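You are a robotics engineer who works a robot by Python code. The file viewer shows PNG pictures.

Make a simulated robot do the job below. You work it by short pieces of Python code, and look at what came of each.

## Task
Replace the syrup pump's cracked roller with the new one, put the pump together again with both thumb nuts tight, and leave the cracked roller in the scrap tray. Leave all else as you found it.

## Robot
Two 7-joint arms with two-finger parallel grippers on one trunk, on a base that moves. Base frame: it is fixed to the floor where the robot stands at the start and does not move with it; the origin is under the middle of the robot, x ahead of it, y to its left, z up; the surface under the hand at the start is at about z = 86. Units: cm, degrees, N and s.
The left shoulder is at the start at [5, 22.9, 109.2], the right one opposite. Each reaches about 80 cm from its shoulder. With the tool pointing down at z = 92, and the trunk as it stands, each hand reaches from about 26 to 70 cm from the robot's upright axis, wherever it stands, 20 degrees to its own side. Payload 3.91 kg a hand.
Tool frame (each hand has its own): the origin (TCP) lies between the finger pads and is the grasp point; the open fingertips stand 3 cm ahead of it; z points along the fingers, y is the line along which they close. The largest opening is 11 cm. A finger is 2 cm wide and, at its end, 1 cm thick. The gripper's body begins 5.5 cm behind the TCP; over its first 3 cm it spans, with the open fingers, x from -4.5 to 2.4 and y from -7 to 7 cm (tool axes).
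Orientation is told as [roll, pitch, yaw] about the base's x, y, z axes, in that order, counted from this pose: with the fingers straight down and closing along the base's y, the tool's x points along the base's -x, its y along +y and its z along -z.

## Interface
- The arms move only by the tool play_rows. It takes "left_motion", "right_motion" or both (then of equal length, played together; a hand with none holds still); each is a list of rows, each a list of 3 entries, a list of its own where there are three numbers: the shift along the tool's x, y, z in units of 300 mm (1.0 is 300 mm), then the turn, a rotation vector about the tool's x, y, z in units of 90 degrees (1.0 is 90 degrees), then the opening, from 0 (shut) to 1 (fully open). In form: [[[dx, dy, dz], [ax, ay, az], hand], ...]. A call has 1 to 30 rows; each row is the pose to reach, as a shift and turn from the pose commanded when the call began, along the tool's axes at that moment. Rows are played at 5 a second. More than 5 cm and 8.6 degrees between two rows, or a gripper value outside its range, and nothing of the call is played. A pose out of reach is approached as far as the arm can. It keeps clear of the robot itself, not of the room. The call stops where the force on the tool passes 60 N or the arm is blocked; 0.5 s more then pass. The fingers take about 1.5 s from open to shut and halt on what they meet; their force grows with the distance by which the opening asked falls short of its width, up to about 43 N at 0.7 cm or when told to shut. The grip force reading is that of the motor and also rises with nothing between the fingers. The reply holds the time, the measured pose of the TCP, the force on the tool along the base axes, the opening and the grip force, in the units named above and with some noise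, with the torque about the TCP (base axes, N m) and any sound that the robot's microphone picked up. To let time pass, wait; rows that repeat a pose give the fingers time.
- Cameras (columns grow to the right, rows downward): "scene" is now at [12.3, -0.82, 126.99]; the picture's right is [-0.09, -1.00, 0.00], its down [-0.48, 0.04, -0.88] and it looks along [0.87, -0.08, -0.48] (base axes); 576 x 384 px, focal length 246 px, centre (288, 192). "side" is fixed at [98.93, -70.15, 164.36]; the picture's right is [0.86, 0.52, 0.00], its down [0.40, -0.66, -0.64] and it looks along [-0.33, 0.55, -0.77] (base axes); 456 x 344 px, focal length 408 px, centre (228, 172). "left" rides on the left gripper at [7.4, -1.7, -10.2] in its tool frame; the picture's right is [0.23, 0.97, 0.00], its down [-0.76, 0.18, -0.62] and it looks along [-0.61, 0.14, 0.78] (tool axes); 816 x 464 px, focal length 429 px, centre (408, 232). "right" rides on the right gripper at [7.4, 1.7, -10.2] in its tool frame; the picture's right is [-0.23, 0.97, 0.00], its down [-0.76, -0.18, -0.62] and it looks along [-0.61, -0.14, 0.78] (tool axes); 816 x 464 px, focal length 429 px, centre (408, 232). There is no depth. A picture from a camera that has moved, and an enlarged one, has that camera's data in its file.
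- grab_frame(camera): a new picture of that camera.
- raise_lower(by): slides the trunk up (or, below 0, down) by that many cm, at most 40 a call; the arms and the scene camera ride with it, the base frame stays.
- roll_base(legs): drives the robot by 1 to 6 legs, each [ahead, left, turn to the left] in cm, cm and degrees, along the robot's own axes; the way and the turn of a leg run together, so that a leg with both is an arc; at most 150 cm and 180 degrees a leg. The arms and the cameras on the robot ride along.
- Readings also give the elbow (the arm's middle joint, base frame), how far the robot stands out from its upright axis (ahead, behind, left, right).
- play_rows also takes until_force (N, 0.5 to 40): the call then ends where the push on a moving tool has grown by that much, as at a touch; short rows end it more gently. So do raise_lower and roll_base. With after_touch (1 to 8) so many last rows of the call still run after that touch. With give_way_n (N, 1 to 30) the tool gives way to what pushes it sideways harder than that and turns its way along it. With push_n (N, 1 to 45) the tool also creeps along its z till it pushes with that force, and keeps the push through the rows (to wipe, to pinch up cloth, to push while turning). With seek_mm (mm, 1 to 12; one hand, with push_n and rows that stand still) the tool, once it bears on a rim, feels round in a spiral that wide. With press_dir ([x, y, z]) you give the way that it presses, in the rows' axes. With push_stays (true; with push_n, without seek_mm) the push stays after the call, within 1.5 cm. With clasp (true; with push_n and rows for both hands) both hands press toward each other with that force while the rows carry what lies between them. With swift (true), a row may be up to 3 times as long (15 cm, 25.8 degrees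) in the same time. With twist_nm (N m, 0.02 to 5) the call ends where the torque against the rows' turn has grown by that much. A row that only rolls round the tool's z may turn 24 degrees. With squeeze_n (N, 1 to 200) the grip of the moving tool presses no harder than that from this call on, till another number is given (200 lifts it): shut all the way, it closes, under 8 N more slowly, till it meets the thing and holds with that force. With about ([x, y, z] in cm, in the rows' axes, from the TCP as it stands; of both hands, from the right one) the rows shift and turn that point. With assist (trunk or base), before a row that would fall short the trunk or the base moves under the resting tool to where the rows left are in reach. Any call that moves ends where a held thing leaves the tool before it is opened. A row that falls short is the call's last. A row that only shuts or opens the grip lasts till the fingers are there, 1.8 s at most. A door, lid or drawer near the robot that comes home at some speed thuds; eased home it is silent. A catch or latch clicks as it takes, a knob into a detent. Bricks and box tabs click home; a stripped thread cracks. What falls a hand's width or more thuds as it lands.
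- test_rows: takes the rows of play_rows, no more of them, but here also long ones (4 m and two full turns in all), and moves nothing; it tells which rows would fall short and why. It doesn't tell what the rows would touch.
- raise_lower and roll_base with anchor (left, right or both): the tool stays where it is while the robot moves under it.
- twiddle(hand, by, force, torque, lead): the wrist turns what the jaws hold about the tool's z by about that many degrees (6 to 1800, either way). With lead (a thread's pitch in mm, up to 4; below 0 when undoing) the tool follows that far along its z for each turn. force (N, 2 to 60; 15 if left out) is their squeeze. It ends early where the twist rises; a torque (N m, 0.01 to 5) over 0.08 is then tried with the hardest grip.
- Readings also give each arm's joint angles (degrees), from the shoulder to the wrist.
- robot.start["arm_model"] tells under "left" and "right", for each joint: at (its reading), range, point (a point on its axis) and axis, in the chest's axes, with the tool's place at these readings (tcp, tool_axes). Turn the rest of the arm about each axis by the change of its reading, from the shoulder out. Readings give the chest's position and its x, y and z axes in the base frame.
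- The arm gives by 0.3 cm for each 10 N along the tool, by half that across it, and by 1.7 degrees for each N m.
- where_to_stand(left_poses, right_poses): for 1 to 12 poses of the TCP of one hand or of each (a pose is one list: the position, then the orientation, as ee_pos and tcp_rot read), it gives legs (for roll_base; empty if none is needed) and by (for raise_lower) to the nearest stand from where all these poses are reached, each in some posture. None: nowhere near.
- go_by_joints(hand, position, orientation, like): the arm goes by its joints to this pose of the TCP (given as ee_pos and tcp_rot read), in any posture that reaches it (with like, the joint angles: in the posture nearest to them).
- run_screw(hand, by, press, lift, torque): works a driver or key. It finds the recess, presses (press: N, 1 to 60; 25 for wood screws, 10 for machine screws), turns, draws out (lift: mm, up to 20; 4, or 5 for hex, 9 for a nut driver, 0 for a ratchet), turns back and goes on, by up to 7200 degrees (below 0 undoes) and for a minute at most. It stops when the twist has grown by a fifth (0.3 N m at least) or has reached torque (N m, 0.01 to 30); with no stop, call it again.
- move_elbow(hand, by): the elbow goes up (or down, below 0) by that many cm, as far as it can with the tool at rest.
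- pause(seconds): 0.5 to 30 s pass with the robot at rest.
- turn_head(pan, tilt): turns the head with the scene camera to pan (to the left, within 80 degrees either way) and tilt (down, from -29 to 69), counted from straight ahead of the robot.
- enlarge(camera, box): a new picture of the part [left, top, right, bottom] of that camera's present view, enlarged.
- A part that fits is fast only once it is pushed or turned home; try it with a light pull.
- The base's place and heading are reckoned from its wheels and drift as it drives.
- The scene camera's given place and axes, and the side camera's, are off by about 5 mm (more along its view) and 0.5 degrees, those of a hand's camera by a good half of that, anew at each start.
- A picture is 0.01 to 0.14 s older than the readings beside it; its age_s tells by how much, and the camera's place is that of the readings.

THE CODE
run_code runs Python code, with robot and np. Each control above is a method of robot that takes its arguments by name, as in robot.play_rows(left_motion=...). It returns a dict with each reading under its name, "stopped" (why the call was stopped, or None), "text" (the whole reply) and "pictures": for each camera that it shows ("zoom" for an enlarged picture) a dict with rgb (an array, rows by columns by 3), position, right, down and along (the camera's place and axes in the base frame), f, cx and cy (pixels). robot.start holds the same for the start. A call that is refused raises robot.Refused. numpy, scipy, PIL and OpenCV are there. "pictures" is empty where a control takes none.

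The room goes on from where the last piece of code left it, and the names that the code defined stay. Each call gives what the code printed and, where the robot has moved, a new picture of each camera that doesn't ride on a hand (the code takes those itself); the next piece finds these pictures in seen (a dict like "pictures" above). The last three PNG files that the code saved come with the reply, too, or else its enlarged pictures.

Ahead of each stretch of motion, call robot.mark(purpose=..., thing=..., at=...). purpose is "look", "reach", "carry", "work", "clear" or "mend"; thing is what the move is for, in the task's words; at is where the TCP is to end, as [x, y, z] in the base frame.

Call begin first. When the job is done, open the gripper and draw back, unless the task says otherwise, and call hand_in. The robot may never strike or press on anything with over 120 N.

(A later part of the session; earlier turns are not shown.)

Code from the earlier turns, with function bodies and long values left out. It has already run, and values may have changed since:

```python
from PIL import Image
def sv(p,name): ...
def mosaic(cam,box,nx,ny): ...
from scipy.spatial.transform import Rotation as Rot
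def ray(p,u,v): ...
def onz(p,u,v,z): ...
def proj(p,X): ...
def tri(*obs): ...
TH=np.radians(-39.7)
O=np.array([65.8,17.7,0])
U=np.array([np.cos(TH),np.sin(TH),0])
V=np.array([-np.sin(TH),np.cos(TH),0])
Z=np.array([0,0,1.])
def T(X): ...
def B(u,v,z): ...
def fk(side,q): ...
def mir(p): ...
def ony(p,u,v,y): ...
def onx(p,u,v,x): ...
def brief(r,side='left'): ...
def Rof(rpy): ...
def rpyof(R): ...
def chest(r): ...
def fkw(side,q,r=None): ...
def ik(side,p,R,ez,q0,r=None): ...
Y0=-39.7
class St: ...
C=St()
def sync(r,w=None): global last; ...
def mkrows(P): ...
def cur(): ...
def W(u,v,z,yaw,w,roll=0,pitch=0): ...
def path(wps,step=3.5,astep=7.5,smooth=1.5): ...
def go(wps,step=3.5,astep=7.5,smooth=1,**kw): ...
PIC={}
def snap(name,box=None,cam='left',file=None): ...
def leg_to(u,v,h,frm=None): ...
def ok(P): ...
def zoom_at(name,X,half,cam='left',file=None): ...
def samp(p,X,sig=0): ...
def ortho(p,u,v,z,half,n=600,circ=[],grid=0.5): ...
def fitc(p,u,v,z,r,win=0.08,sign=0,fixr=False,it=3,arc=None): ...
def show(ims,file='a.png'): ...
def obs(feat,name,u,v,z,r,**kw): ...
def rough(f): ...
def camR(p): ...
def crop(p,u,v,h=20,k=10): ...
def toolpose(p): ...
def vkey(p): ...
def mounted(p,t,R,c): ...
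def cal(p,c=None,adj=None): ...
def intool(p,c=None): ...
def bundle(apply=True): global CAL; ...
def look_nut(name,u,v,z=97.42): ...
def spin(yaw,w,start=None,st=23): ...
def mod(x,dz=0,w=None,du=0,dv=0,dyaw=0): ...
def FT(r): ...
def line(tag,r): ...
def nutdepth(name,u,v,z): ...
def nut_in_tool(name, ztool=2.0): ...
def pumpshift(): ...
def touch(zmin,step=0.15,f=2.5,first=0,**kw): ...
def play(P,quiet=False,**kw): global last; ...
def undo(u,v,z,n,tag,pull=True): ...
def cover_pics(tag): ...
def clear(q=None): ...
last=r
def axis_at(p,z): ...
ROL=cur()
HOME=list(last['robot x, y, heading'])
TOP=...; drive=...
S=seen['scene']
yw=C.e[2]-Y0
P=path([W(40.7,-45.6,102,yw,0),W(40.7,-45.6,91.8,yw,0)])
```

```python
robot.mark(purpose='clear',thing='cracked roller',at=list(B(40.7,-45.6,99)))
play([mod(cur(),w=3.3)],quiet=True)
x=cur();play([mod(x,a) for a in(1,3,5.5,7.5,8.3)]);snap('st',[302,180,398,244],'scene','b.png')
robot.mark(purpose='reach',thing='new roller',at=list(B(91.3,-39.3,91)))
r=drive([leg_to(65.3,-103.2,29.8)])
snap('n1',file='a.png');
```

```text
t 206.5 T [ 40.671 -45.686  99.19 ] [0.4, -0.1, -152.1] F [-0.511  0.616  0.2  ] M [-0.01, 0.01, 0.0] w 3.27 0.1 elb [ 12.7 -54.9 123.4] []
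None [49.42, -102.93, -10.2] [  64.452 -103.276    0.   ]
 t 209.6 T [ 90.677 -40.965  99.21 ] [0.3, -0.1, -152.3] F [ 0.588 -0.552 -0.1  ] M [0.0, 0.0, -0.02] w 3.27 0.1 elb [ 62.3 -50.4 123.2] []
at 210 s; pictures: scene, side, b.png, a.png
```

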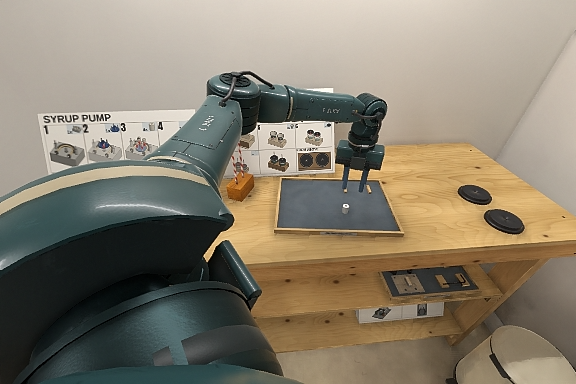

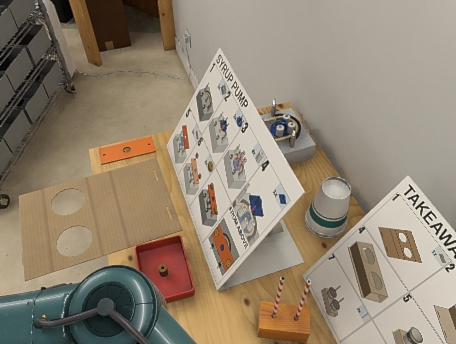

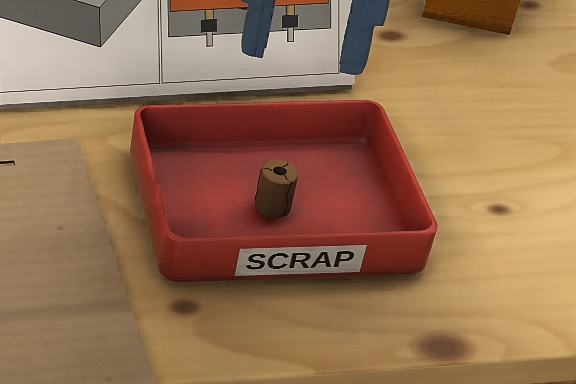

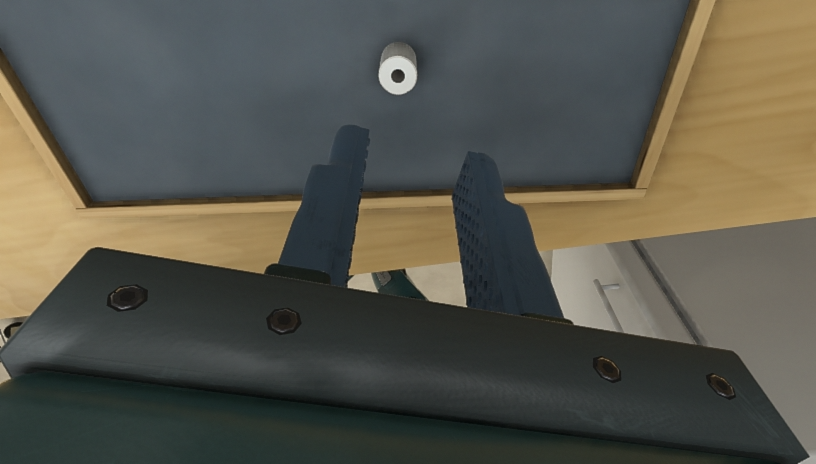

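```python
X=onz(cal(PIC['n1']),397.5,76,88.9);p=zoom_at('n1z',X,1.5)
for z in(88.6,88.9,89.2):
    X=T(onz(cal(PIC['n1']),397.5,76,z));print(z,fitc(p,X[0],X[1],z,0.9,win=0.1,sign=-1),fitc(p,X[0],X[1],z,0.35,win=0.1,sign=1))
X=T(onz(cal(PIC['n1']),397.5,76,88.9));f=fitc(p,X[0],X[1],88.9,0.35,win=0.1,sign=1)
tx=cal(p)['R'][:,0];txT=np.array([tx@U,tx@V]);d=f[:2]-0.17*txT-axis_at(p,88.5)[:2];print(d)
x=mod(cur(),du=d[0],dv=d[1]);P=path([mod(x,96-x[2]),mod(x,92.8-x[2])],step=2.5)
if ok(P):
    play(P);p=zoom_at('n2z',B(f[0],f[1],88.9),1.5)
    for z in(88.6,88.9,89.2):
        X=T(onz(cal(p),*proj(cal(p),B(f[0],f[1],88.9)),z));print(z,fitc(p,X[0],X[1],z,0.9,win=0.2,sign=-1,it=5),fitc(p,X[0],X[1],z,0.35,win=0.2,sign=1,it=5))
    print(axis_at(p,88.5),cal(p)['t'][2]);sv(p,'a.png')
```

```text
88.6 [ 90.162 -40.324   0.925   0.002] [ 90.158 -40.345   0.344   0.   ]
88.9 [ 90.184 -40.224   0.912   0.002] [ 90.179 -40.246   0.339   0.   ]
89.2 [ 90.206 -40.125   0.899   0.001] [ 90.201 -40.146   0.334   0.   ]
[-0.6    0.593]
 t 211.0 T [ 90.249 -40.606  92.84 ] [0.3, -0.1, -152.4] F [ 0.332 -0.244  0.1  ] M [-0.02, -0.04, -0.05] w 3.27 0.1 elb [ 63.1 -50.4 120.6] []
88.6 [ 90.13  -40.532   0.939   0.002] [ 90.124 -40.565   0.35    0.   ]
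88.9 [ 90.154 -40.379   0.919   0.002] [ 90.148 -40.412   0.343   0.   ]
89.2 [ 90.178 -40.226   0.9     0.002] [ 90.172 -40.259   0.336   0.   ]
[ 90.298 -40.685  88.5  ] 92.81956875156055
at 211 s; pictures: scene, side, a.png
```

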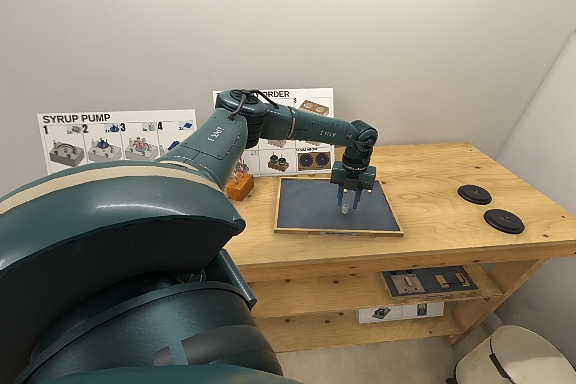

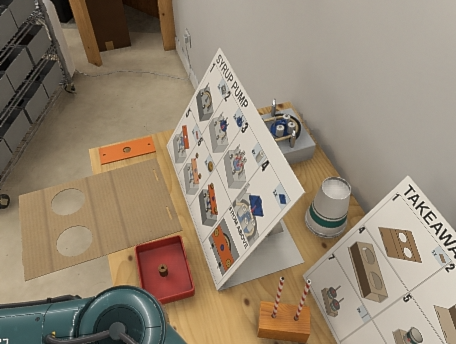

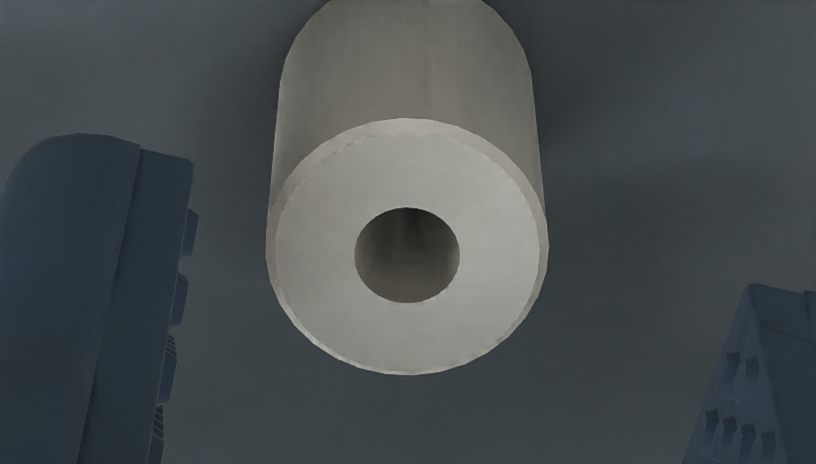

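```python
d=np.array([90.178,-40.226])-0.17*txT-axis_at(p,88.7)[:2];print(d)
x=mod(cur(),du=d[0],dv=d[1]);play([mod(x,z-x[2],w=2.8) for z in(92.2,91.6,91.3)])
p=snap('n3z',[298,90,538,226]);f=fitc(p,90.18,-40.22,89.2,0.9,win=0.2,sign=-1,it=5);d=f[:2]-0.17*txT-axis_at(p,88.7)[:2];print(f,d,cal(p)['t'][2])
if np.linalg.norm(d)<0.25:
    x=mod(cur(),du=d[0],dv=d[1],w=0);play([x]*6,squeeze_n=16)
    snap('new0',[298,90,538,226])
    robot.mark(purpose='carry',thing='new roller',at=list(ROL[:3]))
    x=cur();play([mod(x,a) for a in(.5,1.5,3,5)])
    snap('new1',[298,90,538,226]);show([PIC['new1']['rgb'],PIC['rol1']['rgb']])
```

```text
[-0.185  0.302]
 t 212.2 T [ 90.009 -40.129  91.28 ] [0.3, -0.1, -152.3] F [ 0.449  0.242 -0.1  ] M [-0.01, -0.01, -0.01] w 2.71 0.0 elb [ 63.5 -50.4 119.8] []
[ 90.209 -40.232   0.895   0.002] [ 0.137 -0.266] 91.22847859563828
at 212 s; pictures: scene, side, 374_zoom.png
```

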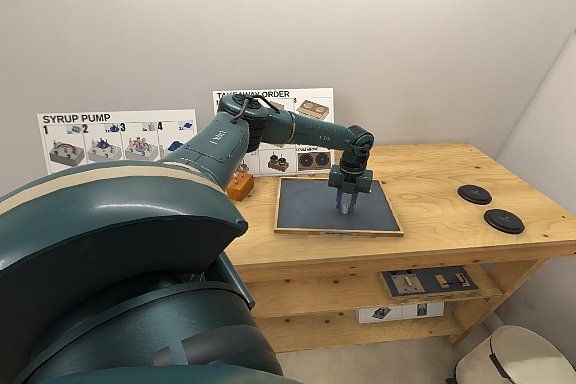

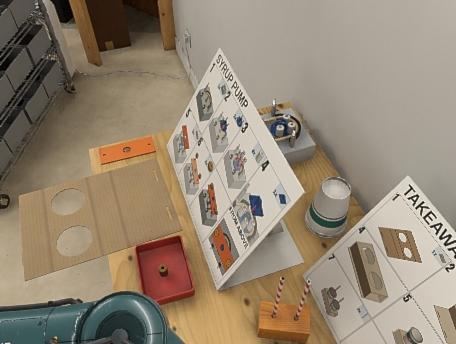

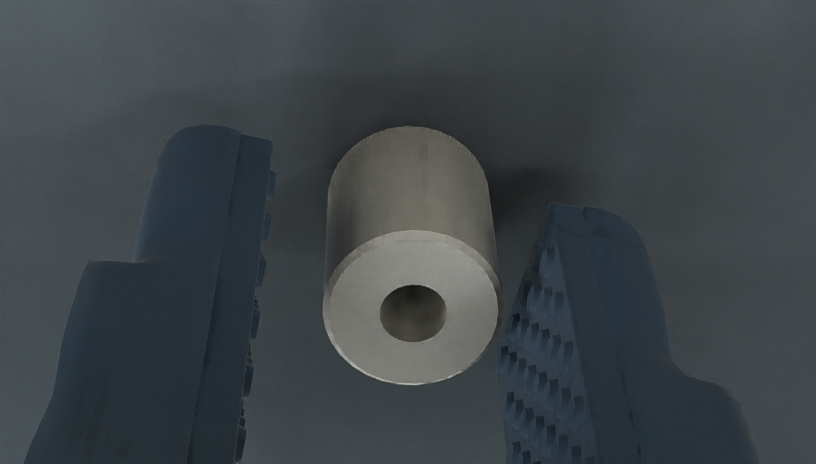

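```python
x=mod(cur(),du=d[0]*.8,dv=d[1]*.8);play([x]*2)
p=snap('n3z',[298,90,538,226]);f=fitc(p,90.18,-40.22,89.2,0.9,win=0.2,sign=-1,it=5);d=f[:2]-0.17*txT-axis_at(p,88.7)[:2];print(f,d,cal(p)['t'][2])
if np.linalg.norm(d)<0.15:
    x=mod(cur(),w=0);play([x]*4,squeeze_n=16)
    snap('new0',[298,90,538,226])
    robot.mark(purpose='carry',thing='new roller',at=list(ROL[:3]))
    x=cur();play([mod(x,a) for a in(.5,1.5,3,5)])
    snap('new1',[298,90,538,226]);show([PIC['new1']['rgb'],PIC['rol1']['rgb']])
```

```text
t 212.8 T [ 90.138 -40.269  91.33 ] [0.3, -0.1, -152.4] F [-0.308 -0.256 -0.2  ] M [0.0, 0.0, 0.02] w 2.71 0.1 elb [ 63.5 -50.4 119.8] []
[ 90.187 -40.199   0.898   0.002] [-0.006 -0.038] 91.35215895633348
 t 214.9 T [ 90.143 -40.29   91.35 ] [0.3, -0.1, -152.4] F [-0.025  0.109  0.1  ] M [-0.01, 0.01, 0.0] w 1.7 12.7 elb [ 63.5 -50.4 119.8] []
 t 216.2 T [ 90.035 -40.16   96.36 ] [0.3, 0.0, -152.3] F [-0.141  0.013 -1.2  ] M [0.01, -0.03, -0.04] w 1.7 12.6 elb [ 62.6 -50.4 121.8] []
at 216 s; pictures: scene, side, a.png
```

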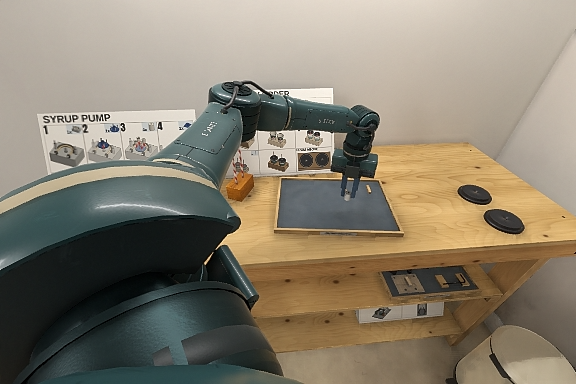

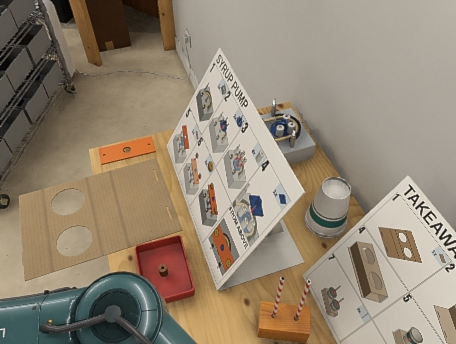

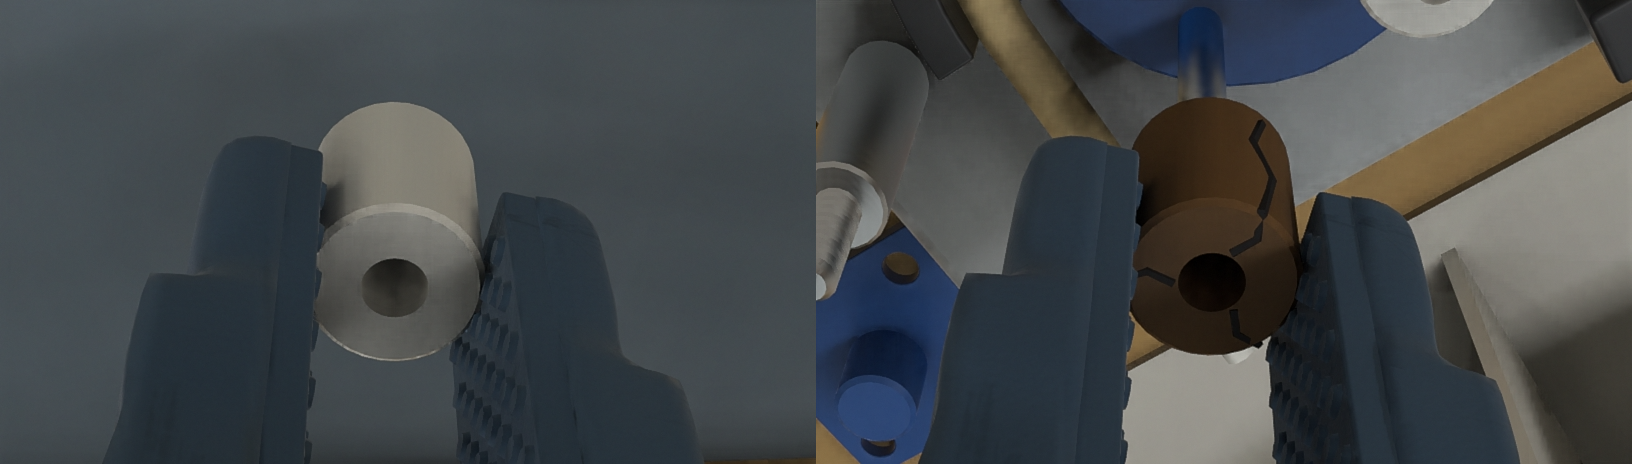

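```python
b=np.array(last['robot x, y, heading']);dh=b[2]-HOME[2]
x=cur();x[:3]=np.r_[b[:2],0]+Rot.from_euler('z',dh,degrees=True).apply(TOP[:3]-np.r_[HOME[:2],0]);print(T(x[:3]))
P=path([x])
if ok(P):
    play(P)
    def legs_via(pts):
        frm=last['robot x, y, heading'];out=[]
        for u,v,h in pts:out.append(leg_to(u,v,h,frm));frm=[*B(u,v,0)[:2],h+Y0]
        return out
    r=drive(legs_via([(15,-108,30),(-13,-104,18),(-27,-86,7.6),(-27.5,-69,7.6)]))
    snap('h',file='a.png');snap('back0',[250,160,346,224],'scene','b.png')
```

```text
[ 83.423 -43.228 119.5  ]
 t 218.4 T [ 83.198 -43.197 119.57 ] [0.4, -0.1, -152.4] F [ 0.473 -0.257  0.4  ] M [-0.02, -0.01, -0.02] w 1.7 12.4 elb [ 55.3 -51.  129. ] []
None [0.05, -18.31, -32.0] [-27.586 -69.705   0.   ]
 t 226.6 T [ 12.559 -20.935 119.45 ] [0.3, -0.2, -174.5] F [ 0.115 -0.295  0.6  ] M [-0.01, -0.01, -0.02] w 1.7 13.4 elb [-15.7 -18.  128.9] []
at 227 s; pictures: scene, side, a.png, b.png
```

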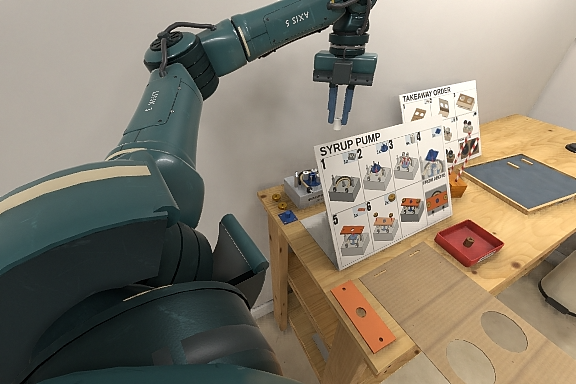

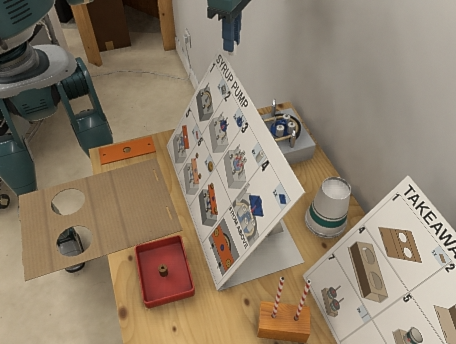

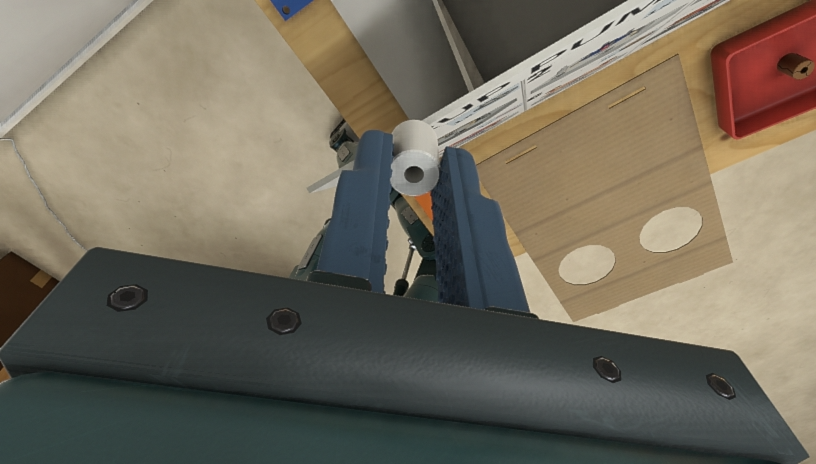

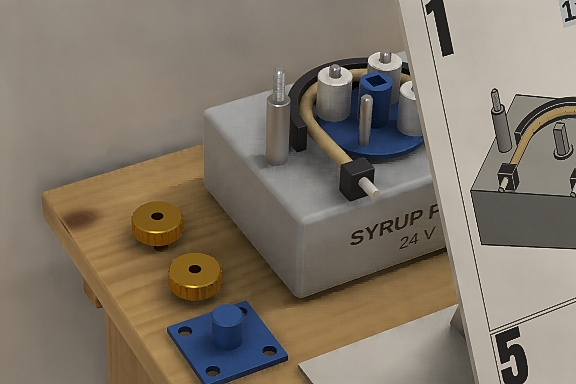

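```python
def scene_pts(tag,old=False):
    out=[]
    for n,(u,v,z,r),o in [('nutA',(4.3,-5.7,87.45,.33),'home0'),('nutB',(4.3,-10.5,87.45,.33),'home0'),('h1',(4.5,-41.6,86.42,.38),'home3'),('h0',(4.5,-47.3,86.42,1.03),'home3')]:
        p=PIC[o] if old else zoom_at(tag+n,B(u,v,z),1,'scene')
        out.append(ortho(p,u,v,z,2,300,grid=1))
    return np.hstack(out)
OLDS=scene_pts('o',True)
Image.fromarray(np.vstack([OLDS,scene_pts('b')])).save('a.png')
```

```text
at 227 s; pictures: a.png
```

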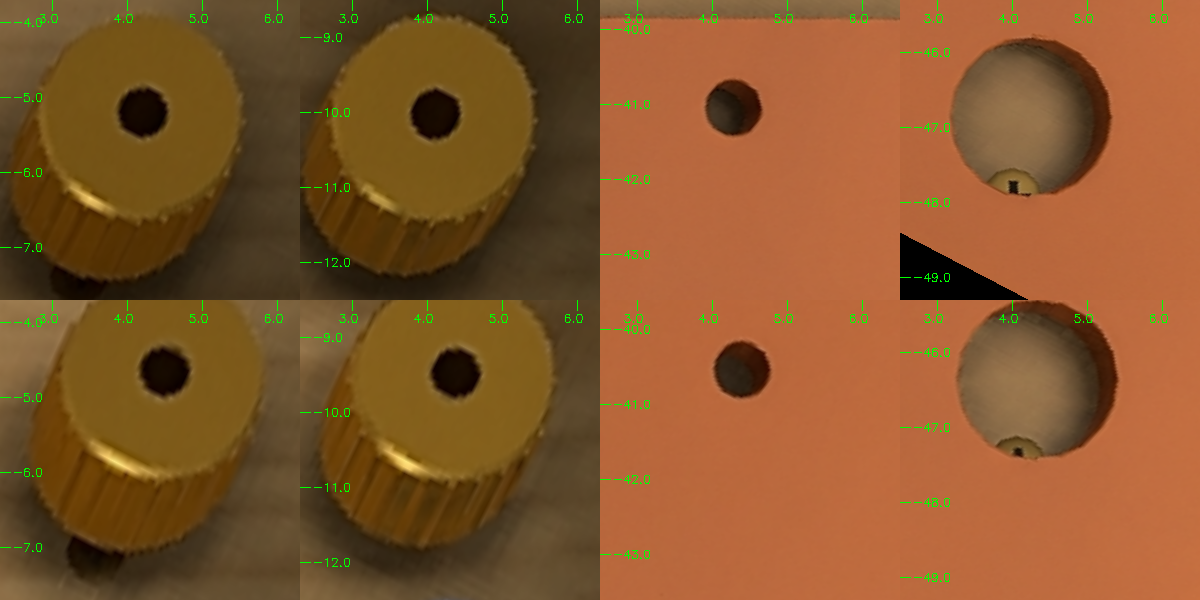

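```python
r=drive([leg_to(-26.6,-61.2,7.4)])
REF=[('nutA',(4.21,-5.2,87.45,.33),'home0'),('nutB',(4.11,-10.02,87.45,.33),'home0'),('h1',(4.28,-41.04,86.42,.37),'home3')]
A_=[];B_=[]
for n,(u,v,z,rr),o in REF:
    a=fitc(PIC[o],u,v,z,rr,win=0.1,sign=1);p=zoom_at('b'+n,B(u,v,z),1,'scene')
    im=ortho(p,u+.2,v+.5,z,0.9,180).astype(float)[...,0];m=im<0.6*np.median(im);ys,xs=np.nonzero(m)
    b=fitc(p,u+.2-.9+xs.mean()/100,v+.5+.9-ys.mean()/100,z,rr,win=0.12,sign=1);print(n,a,b);A_.append(a[:2]);B_.append(b[:2])
A_=np.array(A_);B_=np.array(B_);ca,cb=A_.mean(0),B_.mean(0);a=(A_-ca)@[1,1j];b=(B_-cb)@[1,1j];th=np.angle((b*a.conj()).sum());print(np.degrees(th),cb-ca)
def rebase(th,ca,cb):
    global O,U,V,Y0,TH
    Rz=Rot.from_euler('z',th).as_matrix();pa=B(*ca,0);pb=B(*cb,0);f=lambda X:Rz@(np.array(X)-pa)+pb
    O=f(O);U=Rz@U;V=Rz@V;Y0+=np.degrees(th);TH+=th
    return Rz,f
OLD={k:cal(v) for k,v in PIC.items() if k.startswith(('cov','cap','rol','r1','r2','k1','k2','home','c1','c2'))}
ROLT=T(ROL[:3])
Rz,f=rebase(th,ca,cb)
for k,p in OLD.items():
    p=dict(p);p['position']=f(p['position'])
    for kk in['right','down','along']:p[kk]=Rz@np.array(p[kk])
    if 't' in p:p['t']=f(p['t']);p['R']=Rz@p['R']
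    OLD[k]=p
print(T(C.p),C.e[2]-Y0,ROLT,T(last['left_ee_pos']),last['left_tcp_rot'])
```

```text
None [5.99, -12.53, -32.4] [-26.708 -61.464   0.   ]
 t 228.3 T [ 13.82  -12.935 119.47 ] [0.1, -0.1, -174.9] F [-0.192  0.231  0.   ] M [-0.01, 0.03, 0.01] w 1.7 12.9 elb [-14.4  -9.9 129. ] []
nutA [ 4.2   -5.194  0.303  0.011] [ 4.513 -4.765  0.313  0.011]
nutB [  4.099 -10.03    0.311   0.009] [ 4.389 -9.588  0.315  0.009]
h1 [  4.278 -41.04    0.372   0.005] [  4.416 -40.601   0.37    0.006]
-0.2804269493651977 [0.247 0.437]
[ 13.742 -13.439 119.4  ] 225.28042694936525 [ 13.87 -10.7   96.55] [ 13.546 -13.326 119.47 ] [0.1, -0.1, -174.9]
at 228 s; pictures: scene, side, 399_zoom.png, 401_zoom.png, 403_zoom.png
```

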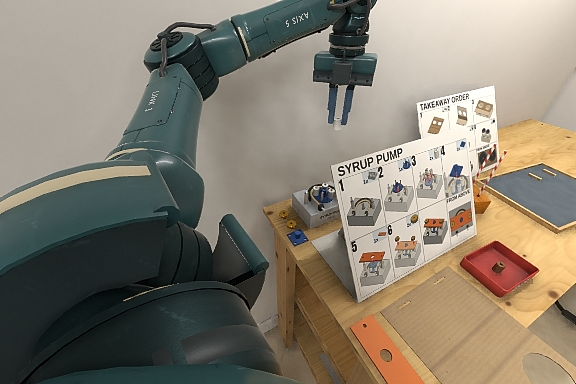

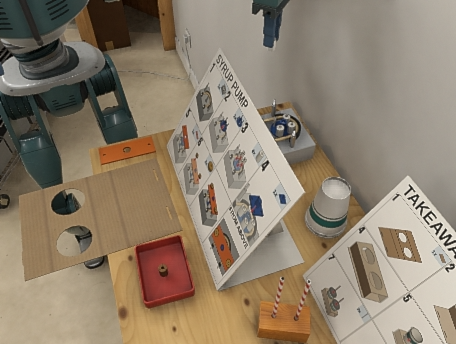

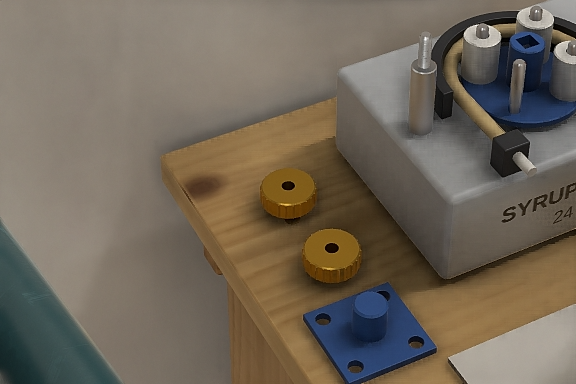

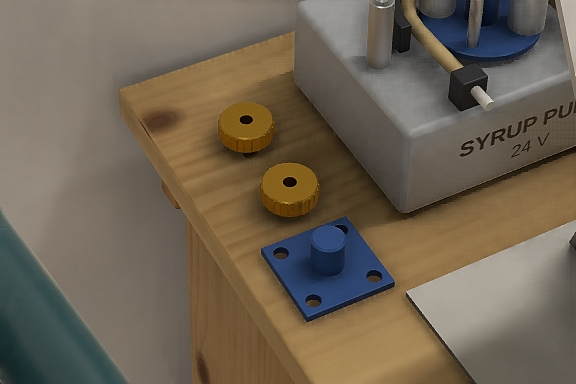

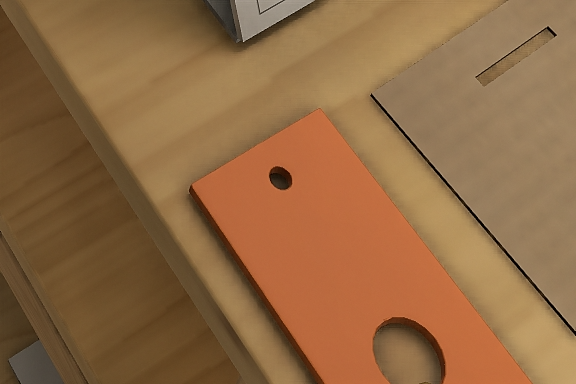

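```python
def roller_err(p,zt=2.14):
    q=cal(p);z=94.5
    for it in range(2):
        fs=[]
        for u,v in[(13.99,-7.42),(17.12,-10.5)]:
            X=T(onz(q,*proj(q,B(u,v,94.5)),z));fs.append(fitc(q,X[0],X[1],z,0.9,win=0.25,sign=-1,it=6))
        L=np.linalg.norm(fs[0][:2]-fs[1][:2]);z1=z;z=q['position'][2]-(q['position'][2]-z)*4.4/L
    m=(fs[0][:2]+fs[1][:2])/2;d=(fs[1][:2]-fs[0][:2])/2;pin=m+np.array([d[1],-d[0]])
    X=T(q['t']+q['R']@[0.14,0,zt]);f=fitc(q,X[0],X[1],X[2],0.9,win=0.1,it=4,arc=(0,120),fixr=True);h=fitc(q,X[0],X[1],X[2],0.336,win=0.1,it=4)
    bot=T(B(h[0],h[1],X[2])+2.4*q['R'][:,2])
    print('neigh',fs,'z',round(z1,3),'pin',pin,'hole',h,'bottom',bot,'rpy',rpyof(q['R']));return pin-bot[:2]
print(roller_err(OLD['rol0f']),roller_err(OLD['rol1f']))
P=path([W(13.87,-10.7,112,225,0),W(13.87,-10.7,101.5,225,0)]);P=np.vstack([P,W(13.87,-10.7,100.8,225,0),W(13.87,-10.7,100.3,225,0)])
if ok(P):
    play(P);p=snap('i1',[240,0,592,200],file='a.png');print(roller_err(p))
    snap('i1s',[250,95,326,152],'side','b.png');snap('i1c',[265,165,361,229],'scene','c.png')
```

```text
neigh [array([13.96 , -7.4  ,  0.89 ,  0.007]), array([ 17.108, -10.473,   0.876,   0.01 ])] z 94.597 pin [ 13.997 -10.51 ] hole [ 13.841 -10.754   0.289   0.012] bottom [ 13.85  -10.768  92.168] rpy [   0.382   -0.099 -175.06 ]
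neigh [array([13.944, -7.422,  0.906,  0.008]), array([ 17.107, -10.481,   0.907,   0.009])] z 94.368 pin [ 13.996 -10.533] hole [ 14.054 -10.486   0.315   0.006] bottom [ 14.064 -10.497  96.443] rpy [   0.34    -0.02  -175.032]
[0.148 0.258] [-0.067 -0.036]
 t 230.9 T [ 13.712 -10.629 100.37 ] [0.2, 0.0, -175.3] F [0.383 0.321 0.4  ] M [0.01, -0.02, 0.01] w 1.7 13.0 elb [-15.9  -8.9 123.1] []
neigh [array([13.932, -7.509,  0.908,  0.003]), array([ 17.095, -10.568,   0.906,   0.003])] z 94.338 pin [ 13.984 -10.62 ] hole [ 13.838 -10.517   0.331   0.002] bottom [ 13.843 -10.523  95.8  ] rpy [   0.187   -0.007 -175.267]
[ 0.14  -0.097]
at 231 s; pictures: scene, side, a.png, b.png, c.png
```

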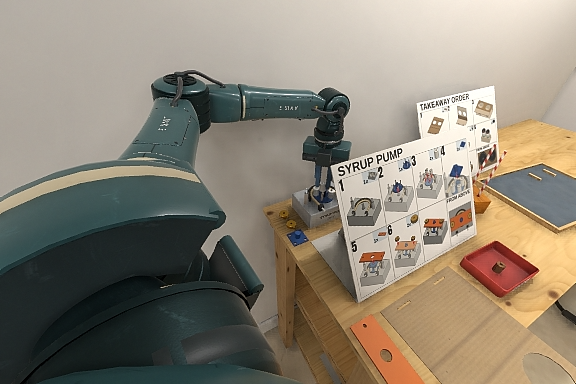

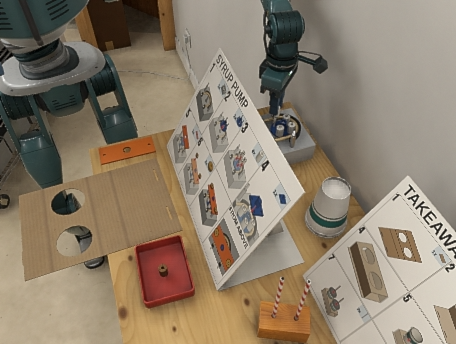

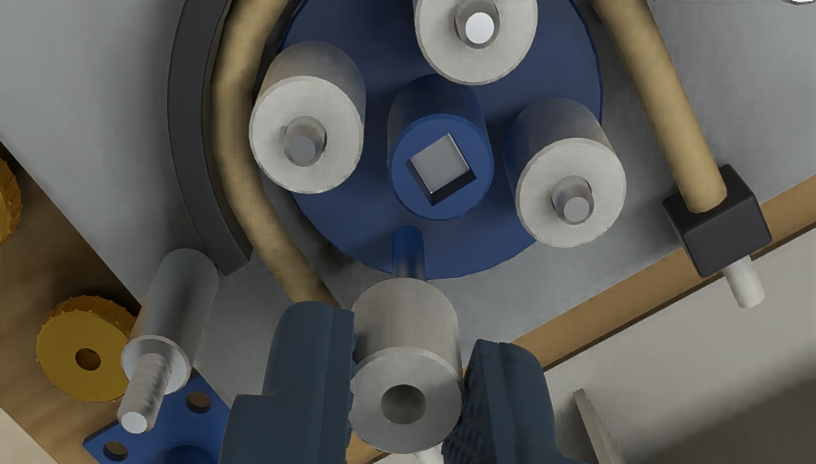

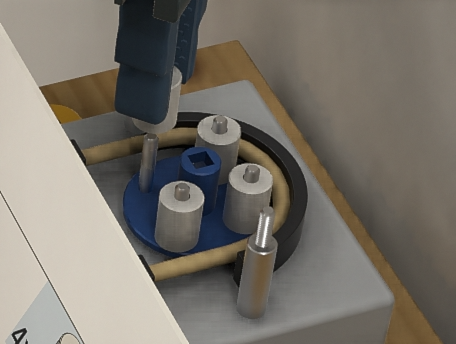

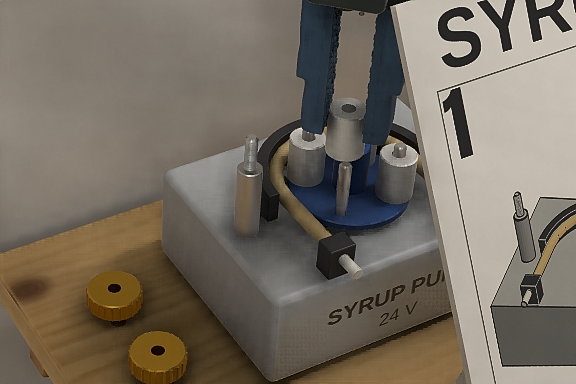

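```python
x=mod(cur(),du=.13,dv=-.06,dz=-.25);play([x,x]);p=snap('i2',[240,0,592,200]);e=roller_err(p);print(e)
if np.linalg.norm(e+[.02,.04])<0.1:
    x=mod(cur(),du=(e[0]+.02)*.7,dv=(e[1]+.04)*.7)
    r=play([mod(x,-a) for a in(.15,.3,.45,.6,.8,1.0,1.25)],until_force=3)
    p=snap('i3',[240,0,592,200]);print(roller_err(p))
sv(p,'a.png');snap('i1s',[250,95,326,152],'side','b.png');snap('i1c',[265,165,361,229],'scene','c.png');
```

```text
t 231.8 T [ 13.928 -10.591 100.21 ] [0.2, 0.0, -175.3] F [-0.934 -0.131 -0.9  ] M [0.0, 0.01, 0.01] w 1.7 12.8 elb [-15.9  -8.9 122.9] []
neigh [array([13.929, -7.39 ,  0.907,  0.002]), array([ 17.09 , -10.451,   0.906,   0.003])] z 94.361 pin [ 13.979 -10.501] hole [ 14.017 -10.497   0.331   0.002] bottom [ 14.019 -10.504  95.607] rpy [   0.157   -0.068 -175.3  ]
[-0.04   0.003]
 t 233.7 T [ 13.953 -10.714  98.82 ] [0.2, -0.1, -175.3] F [ 1.589 -0.494 -0.5  ] M [0.0, 0.01, -0.02] w 1.7 13.1 elb [-15.8  -9.  122.8] []
neigh [array([13.935, -7.551,  0.906,  0.003]), array([ 17.157, -10.55 ,   0.901,   0.007])] z 94.364 pin [ 14.047 -10.661] hole [ 13.985 -10.672   0.331   0.002] bottom [ 13.985 -10.679  94.25 ] rpy [   0.115   -0.118 -175.286]
[0.062 0.018]
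at 234 s; pictures: scene, side, a.png, b.png, c.png
```

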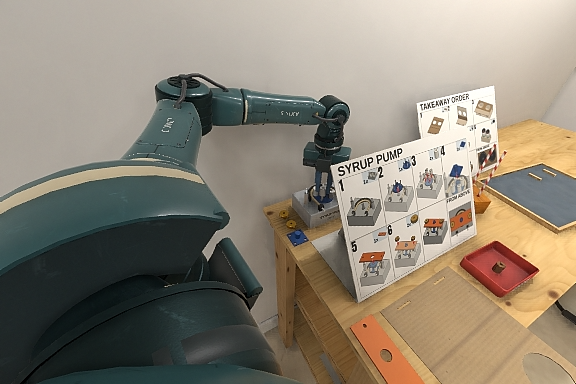

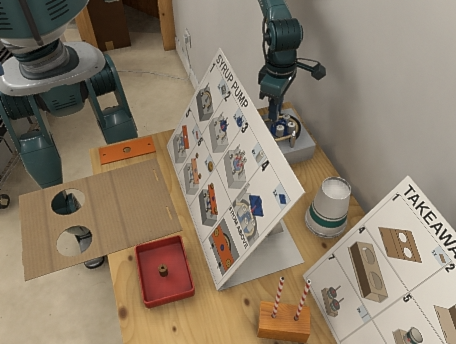

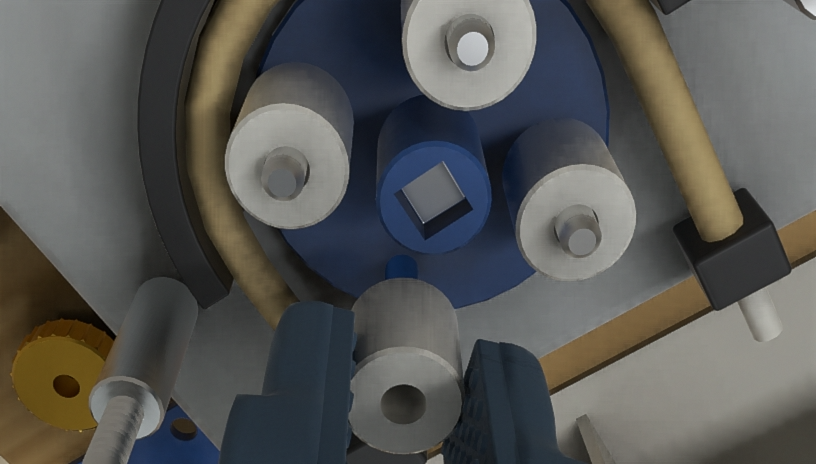

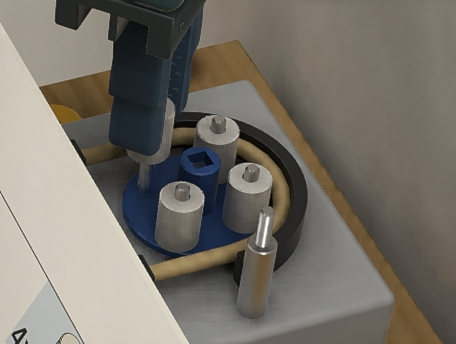

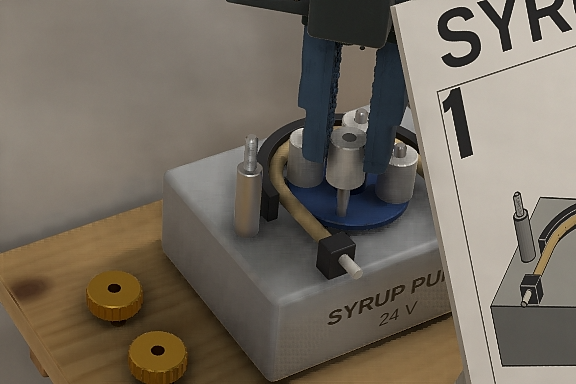

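```python
x=mod(cur(),dv=.04);r=play([mod(x,z-x[2]) for z in(98.3,97.8,97.3,97,96.8,96.65,96.5,96.35,96.2)],until_force=4)
p=snap('i4',[298,90,538,226]);show([p['rgb'],PIC['rol0']['rgb']]);print(T(C.p));snap('i1s',[250,95,326,152],'side','b.png');snap('i1c',[265,165,361,229],'scene','c.png');
```

```text
STOP stopped in row 9 (left hand): the force on the tool changed by as much as was asked; the commanded pose now lies on the row's line, as far along as the tool got
 t 236.1 T [ 13.8   -10.672  96.68 ] [0.1, 0.2, -175.4] F [-0.012 -0.141  1.   ] M [0.0, 0.01, -0.01] w 1.7 13.6 elb [-15.8  -8.8 122.3] []
[ 13.986 -10.69   96.68 ]
at 236 s; pictures: scene, side, a.png, b.png, c.png
```

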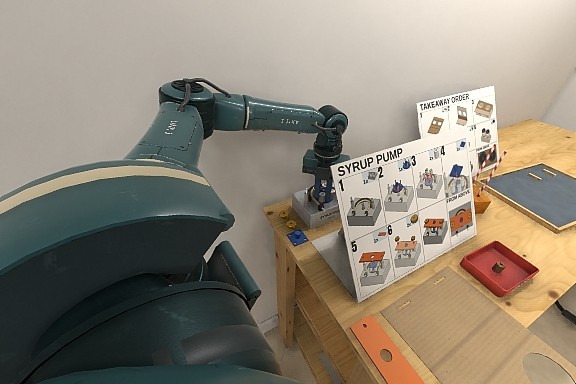

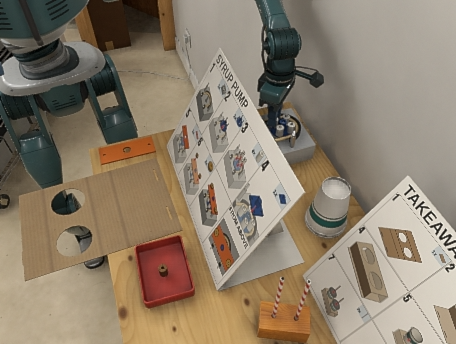

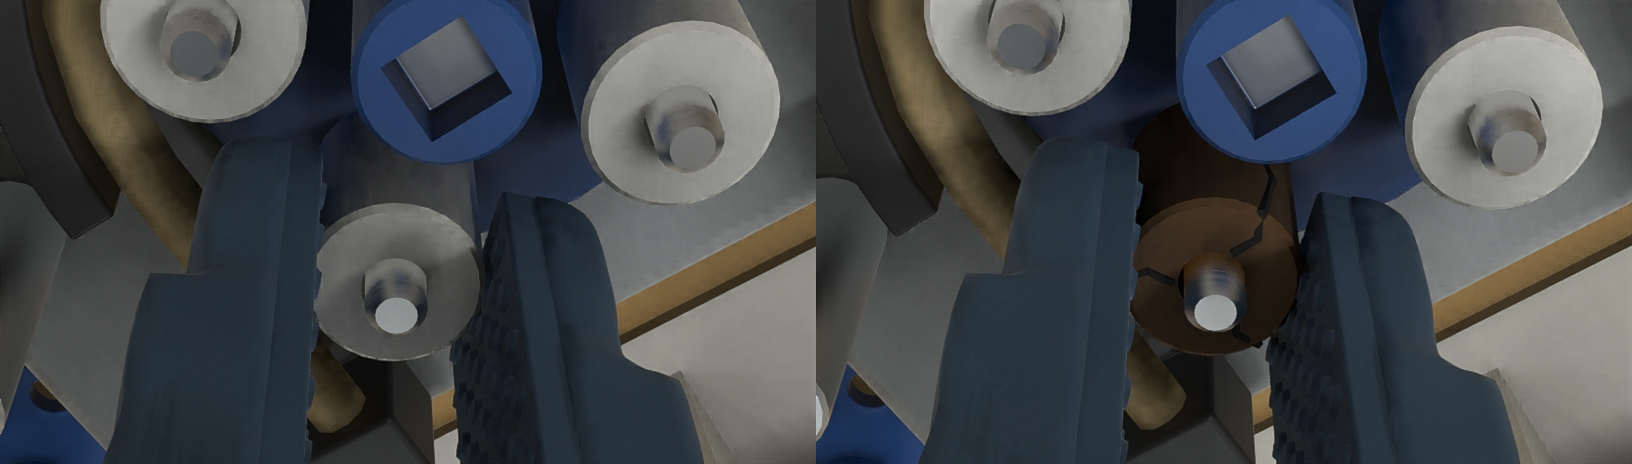

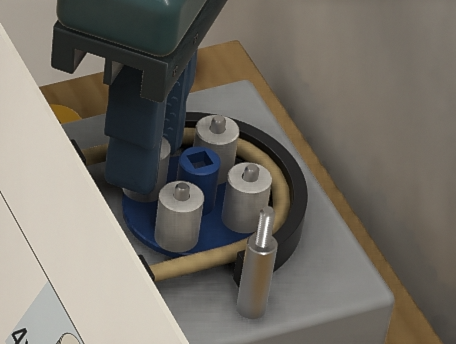

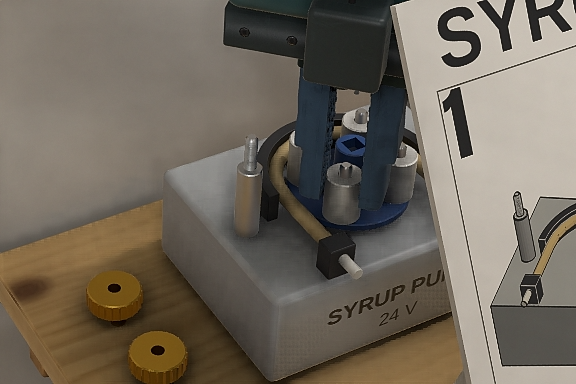

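```python
robot.mark(purpose='clear',thing='new roller',at=list(C.p+4*Z))
play([mod(cur(),w=2.6)],quiet=True)
x=cur();play([mod(x,a) for a in(.5,1.4,2.6,3.6)])
p=snap('pins',[240,0,592,200],file='a.png');q=cal(p)
PINS=np.array([fitc(q,u,v,94.4,0.9,win=0.25,sign=-1,it=6) for u,v in[(13.94,-7.5),(17.1,-7.4),(17.15,-10.5),(14.03,-10.6)]]);print(PINS)
cc=PINS[:,:2].mean(0);zc=(PINS[:,:2]-cc)@[1,1j];ANG=np.degrees(np.angle(-(zc**4).sum()))/4;print(cc,abs(zc),ANG,rpyof(q['R'])[2]-Y0)
robot.mark(purpose='reach',thing='rotor cap',at=list(B(3.8,-15.1,89.9)))
P=path([W(12.5,-10.7,102.5,220,2.7),W(4.5,-12,102.3,190,2.7),W(3.8,-13,99,182,2.7),W(3.8,-15.1,94,180,2.7),W(3.8,-15.1,92,180,2.7)],step=3)
if ok(P):
    play(P);p=snap('k3',[298,70,538,206]);print(axis_at(p,87.6),cal(p)['t'][2])
    show([ortho(p,3.9,-15.1,86.42,3),ortho(OLD['capTz'],3.9,-15.1,86.42,3)],'b.png');sv(p,'c.png')
```

```text
t 237.9 T [ 13.813 -10.532 100.14 ] [0.2, 0.2, -175.4] F [0.307 0.257 0.4  ] M [-0.02, 0.03, -0.03] w 2.62 0.1 elb [-15.8  -9.  122.7] []
[[ 13.967  -7.454   0.901   0.002]
 [ 16.987  -7.435   0.846   0.009]
 [ 17.142 -10.44    0.899   0.003]
 [ 14.029 -10.563   0.897   0.003]]
[15.531 -8.973] [2.181 2.117 2.179 2.187] 1.6748872584680954 -135.37301259310104
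 t 240.5 T [  3.568 -14.842  92.04 ] [0.2, -0.2, 140.1] F [ 0.321 -0.383 -0.8  ] M [0.05, 0.02, -0.03] w 2.62 0.1 elb [-23.8  -7.8 120.6] []
[  3.579 -14.958  87.6  ] 91.95597531055148
at 240 s; pictures: scene, side, a.png, b.png, c.png
```

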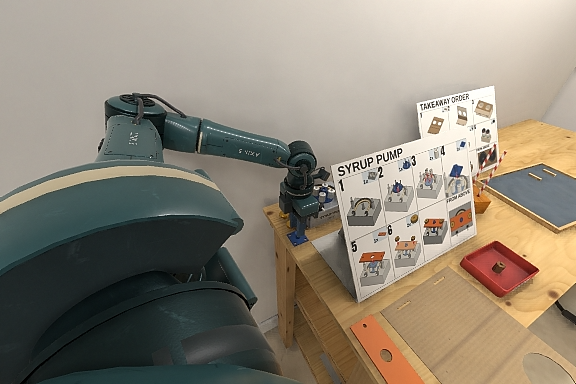

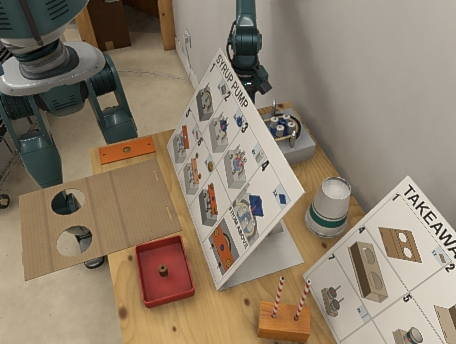

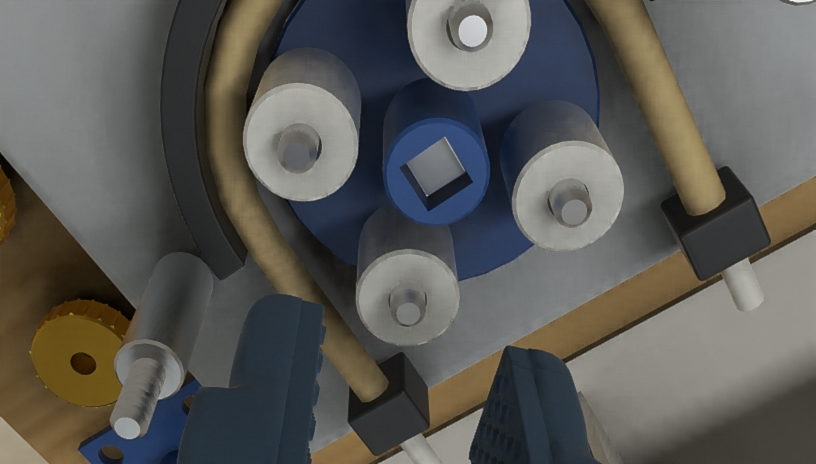

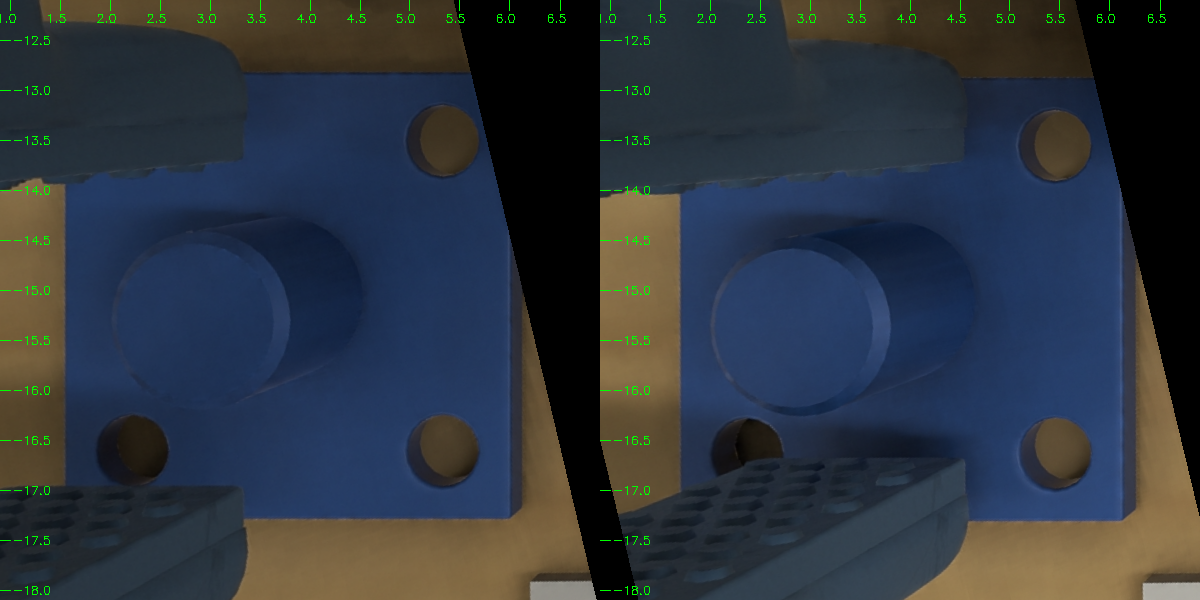

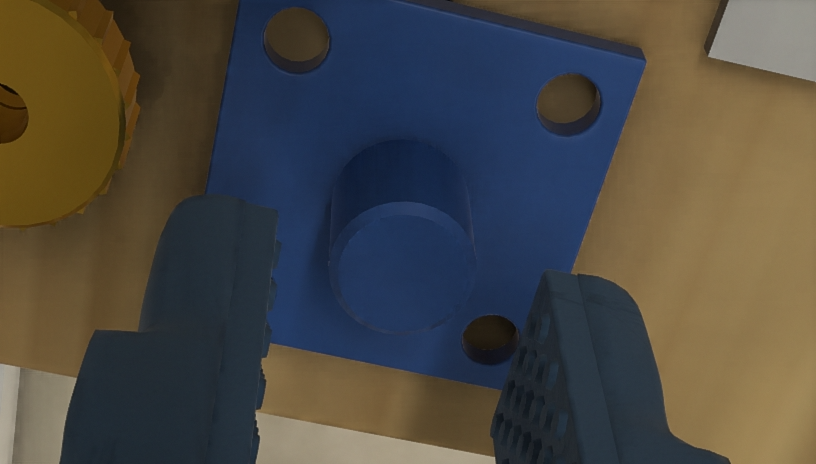

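```python
def cap_pose(p,u,v,z):
    # centre, angle and height of the cap's top face from its two visible holes
    q=cal(p)
    g=[B(u+1.556,v+1.556,z),B(u+1.556,v-1.556,z)]
    for it in range(3):
        fs=[fitc(q,*T(onz(q,*proj(q,X),z))[:2],z,0.36,win=0.2 if it==0 else .06,it=6 if it==0 else 3,fixr=(it==0)) for X in g];g=[B(f[0],f[1],z) for f in fs]
        d=fs[0][:2]-fs[1][:2];L=np.linalg.norm(d);z1=z;z=q['position'][2]-(q['position'][2]-z)*3.111/L
    c=(fs[0][:2]+fs[1][:2])/2+np.array([-d[1],d[0]])/2
    return np.r_[c,z1,np.degrees(np.arctan2(-d[0],d[1]))],np.array(fs)[:,2:].ravel()
x=mod(cur(),du=.13,dv=-.06);play([mod(x,z-x[2]) for z in(91,90.3,89.95)])
p=snap('k4',[298,90,538,226]);cp,ql=cap_pose(p,3.78,-15.06,86.42);d=cp[:2]-axis_at(p,87.6)[:2];print(cp,ql,d,cal(p)['t'][2])
if abs(d[1])<0.15 and abs(d[0])<0.25:
    x=mod(cur(),du=d[0]*.7,dv=d[1]*.7,w=0);play([x]*4,squeeze_n=20)
    robot.mark(purpose='carry',thing='rotor cap',at=list(B(15.5,-9,98.7)))
    x=cur();play([mod(x,a) for a in(.5,1.5,3)]);p=snap('k5',[298,90,538,226])
show([p['rgb'],PIC['cap1']['rgb']])
```

```text
t 241.3 T [  3.797 -15.224  89.91 ] [0.2, -0.1, 140.1] F [ 0.267  0.615 -0.9  ] M [-0.03, 0.02, -0.03] w 2.62 0.0 elb [-23.1  -7.4 120.5] []
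[  3.777 -15.119  86.364   0.081] [0.362 0.003 0.365 0.003] [-0.008  0.092] 89.92270565181448
 t 242.9 T [  3.779 -15.187  89.9  ] [0.2, -0.1, 139.8] F [0.09  0.141 0.3  ] M [-0.02, 0.04, -0.02] w 1.48 21.1 elb [-23.1  -7.4 120.5] []
 t 244.0 T [  3.866 -14.84   92.86 ] [0.2, -0.1, 139.8] F [ 0.781  0.002 -0.1  ] M [0.0, 0.0, -0.02] w 1.48 20.7 elb [-23.7  -7.3 120.6] []
at 244 s; pictures: scene, side, a.png
```

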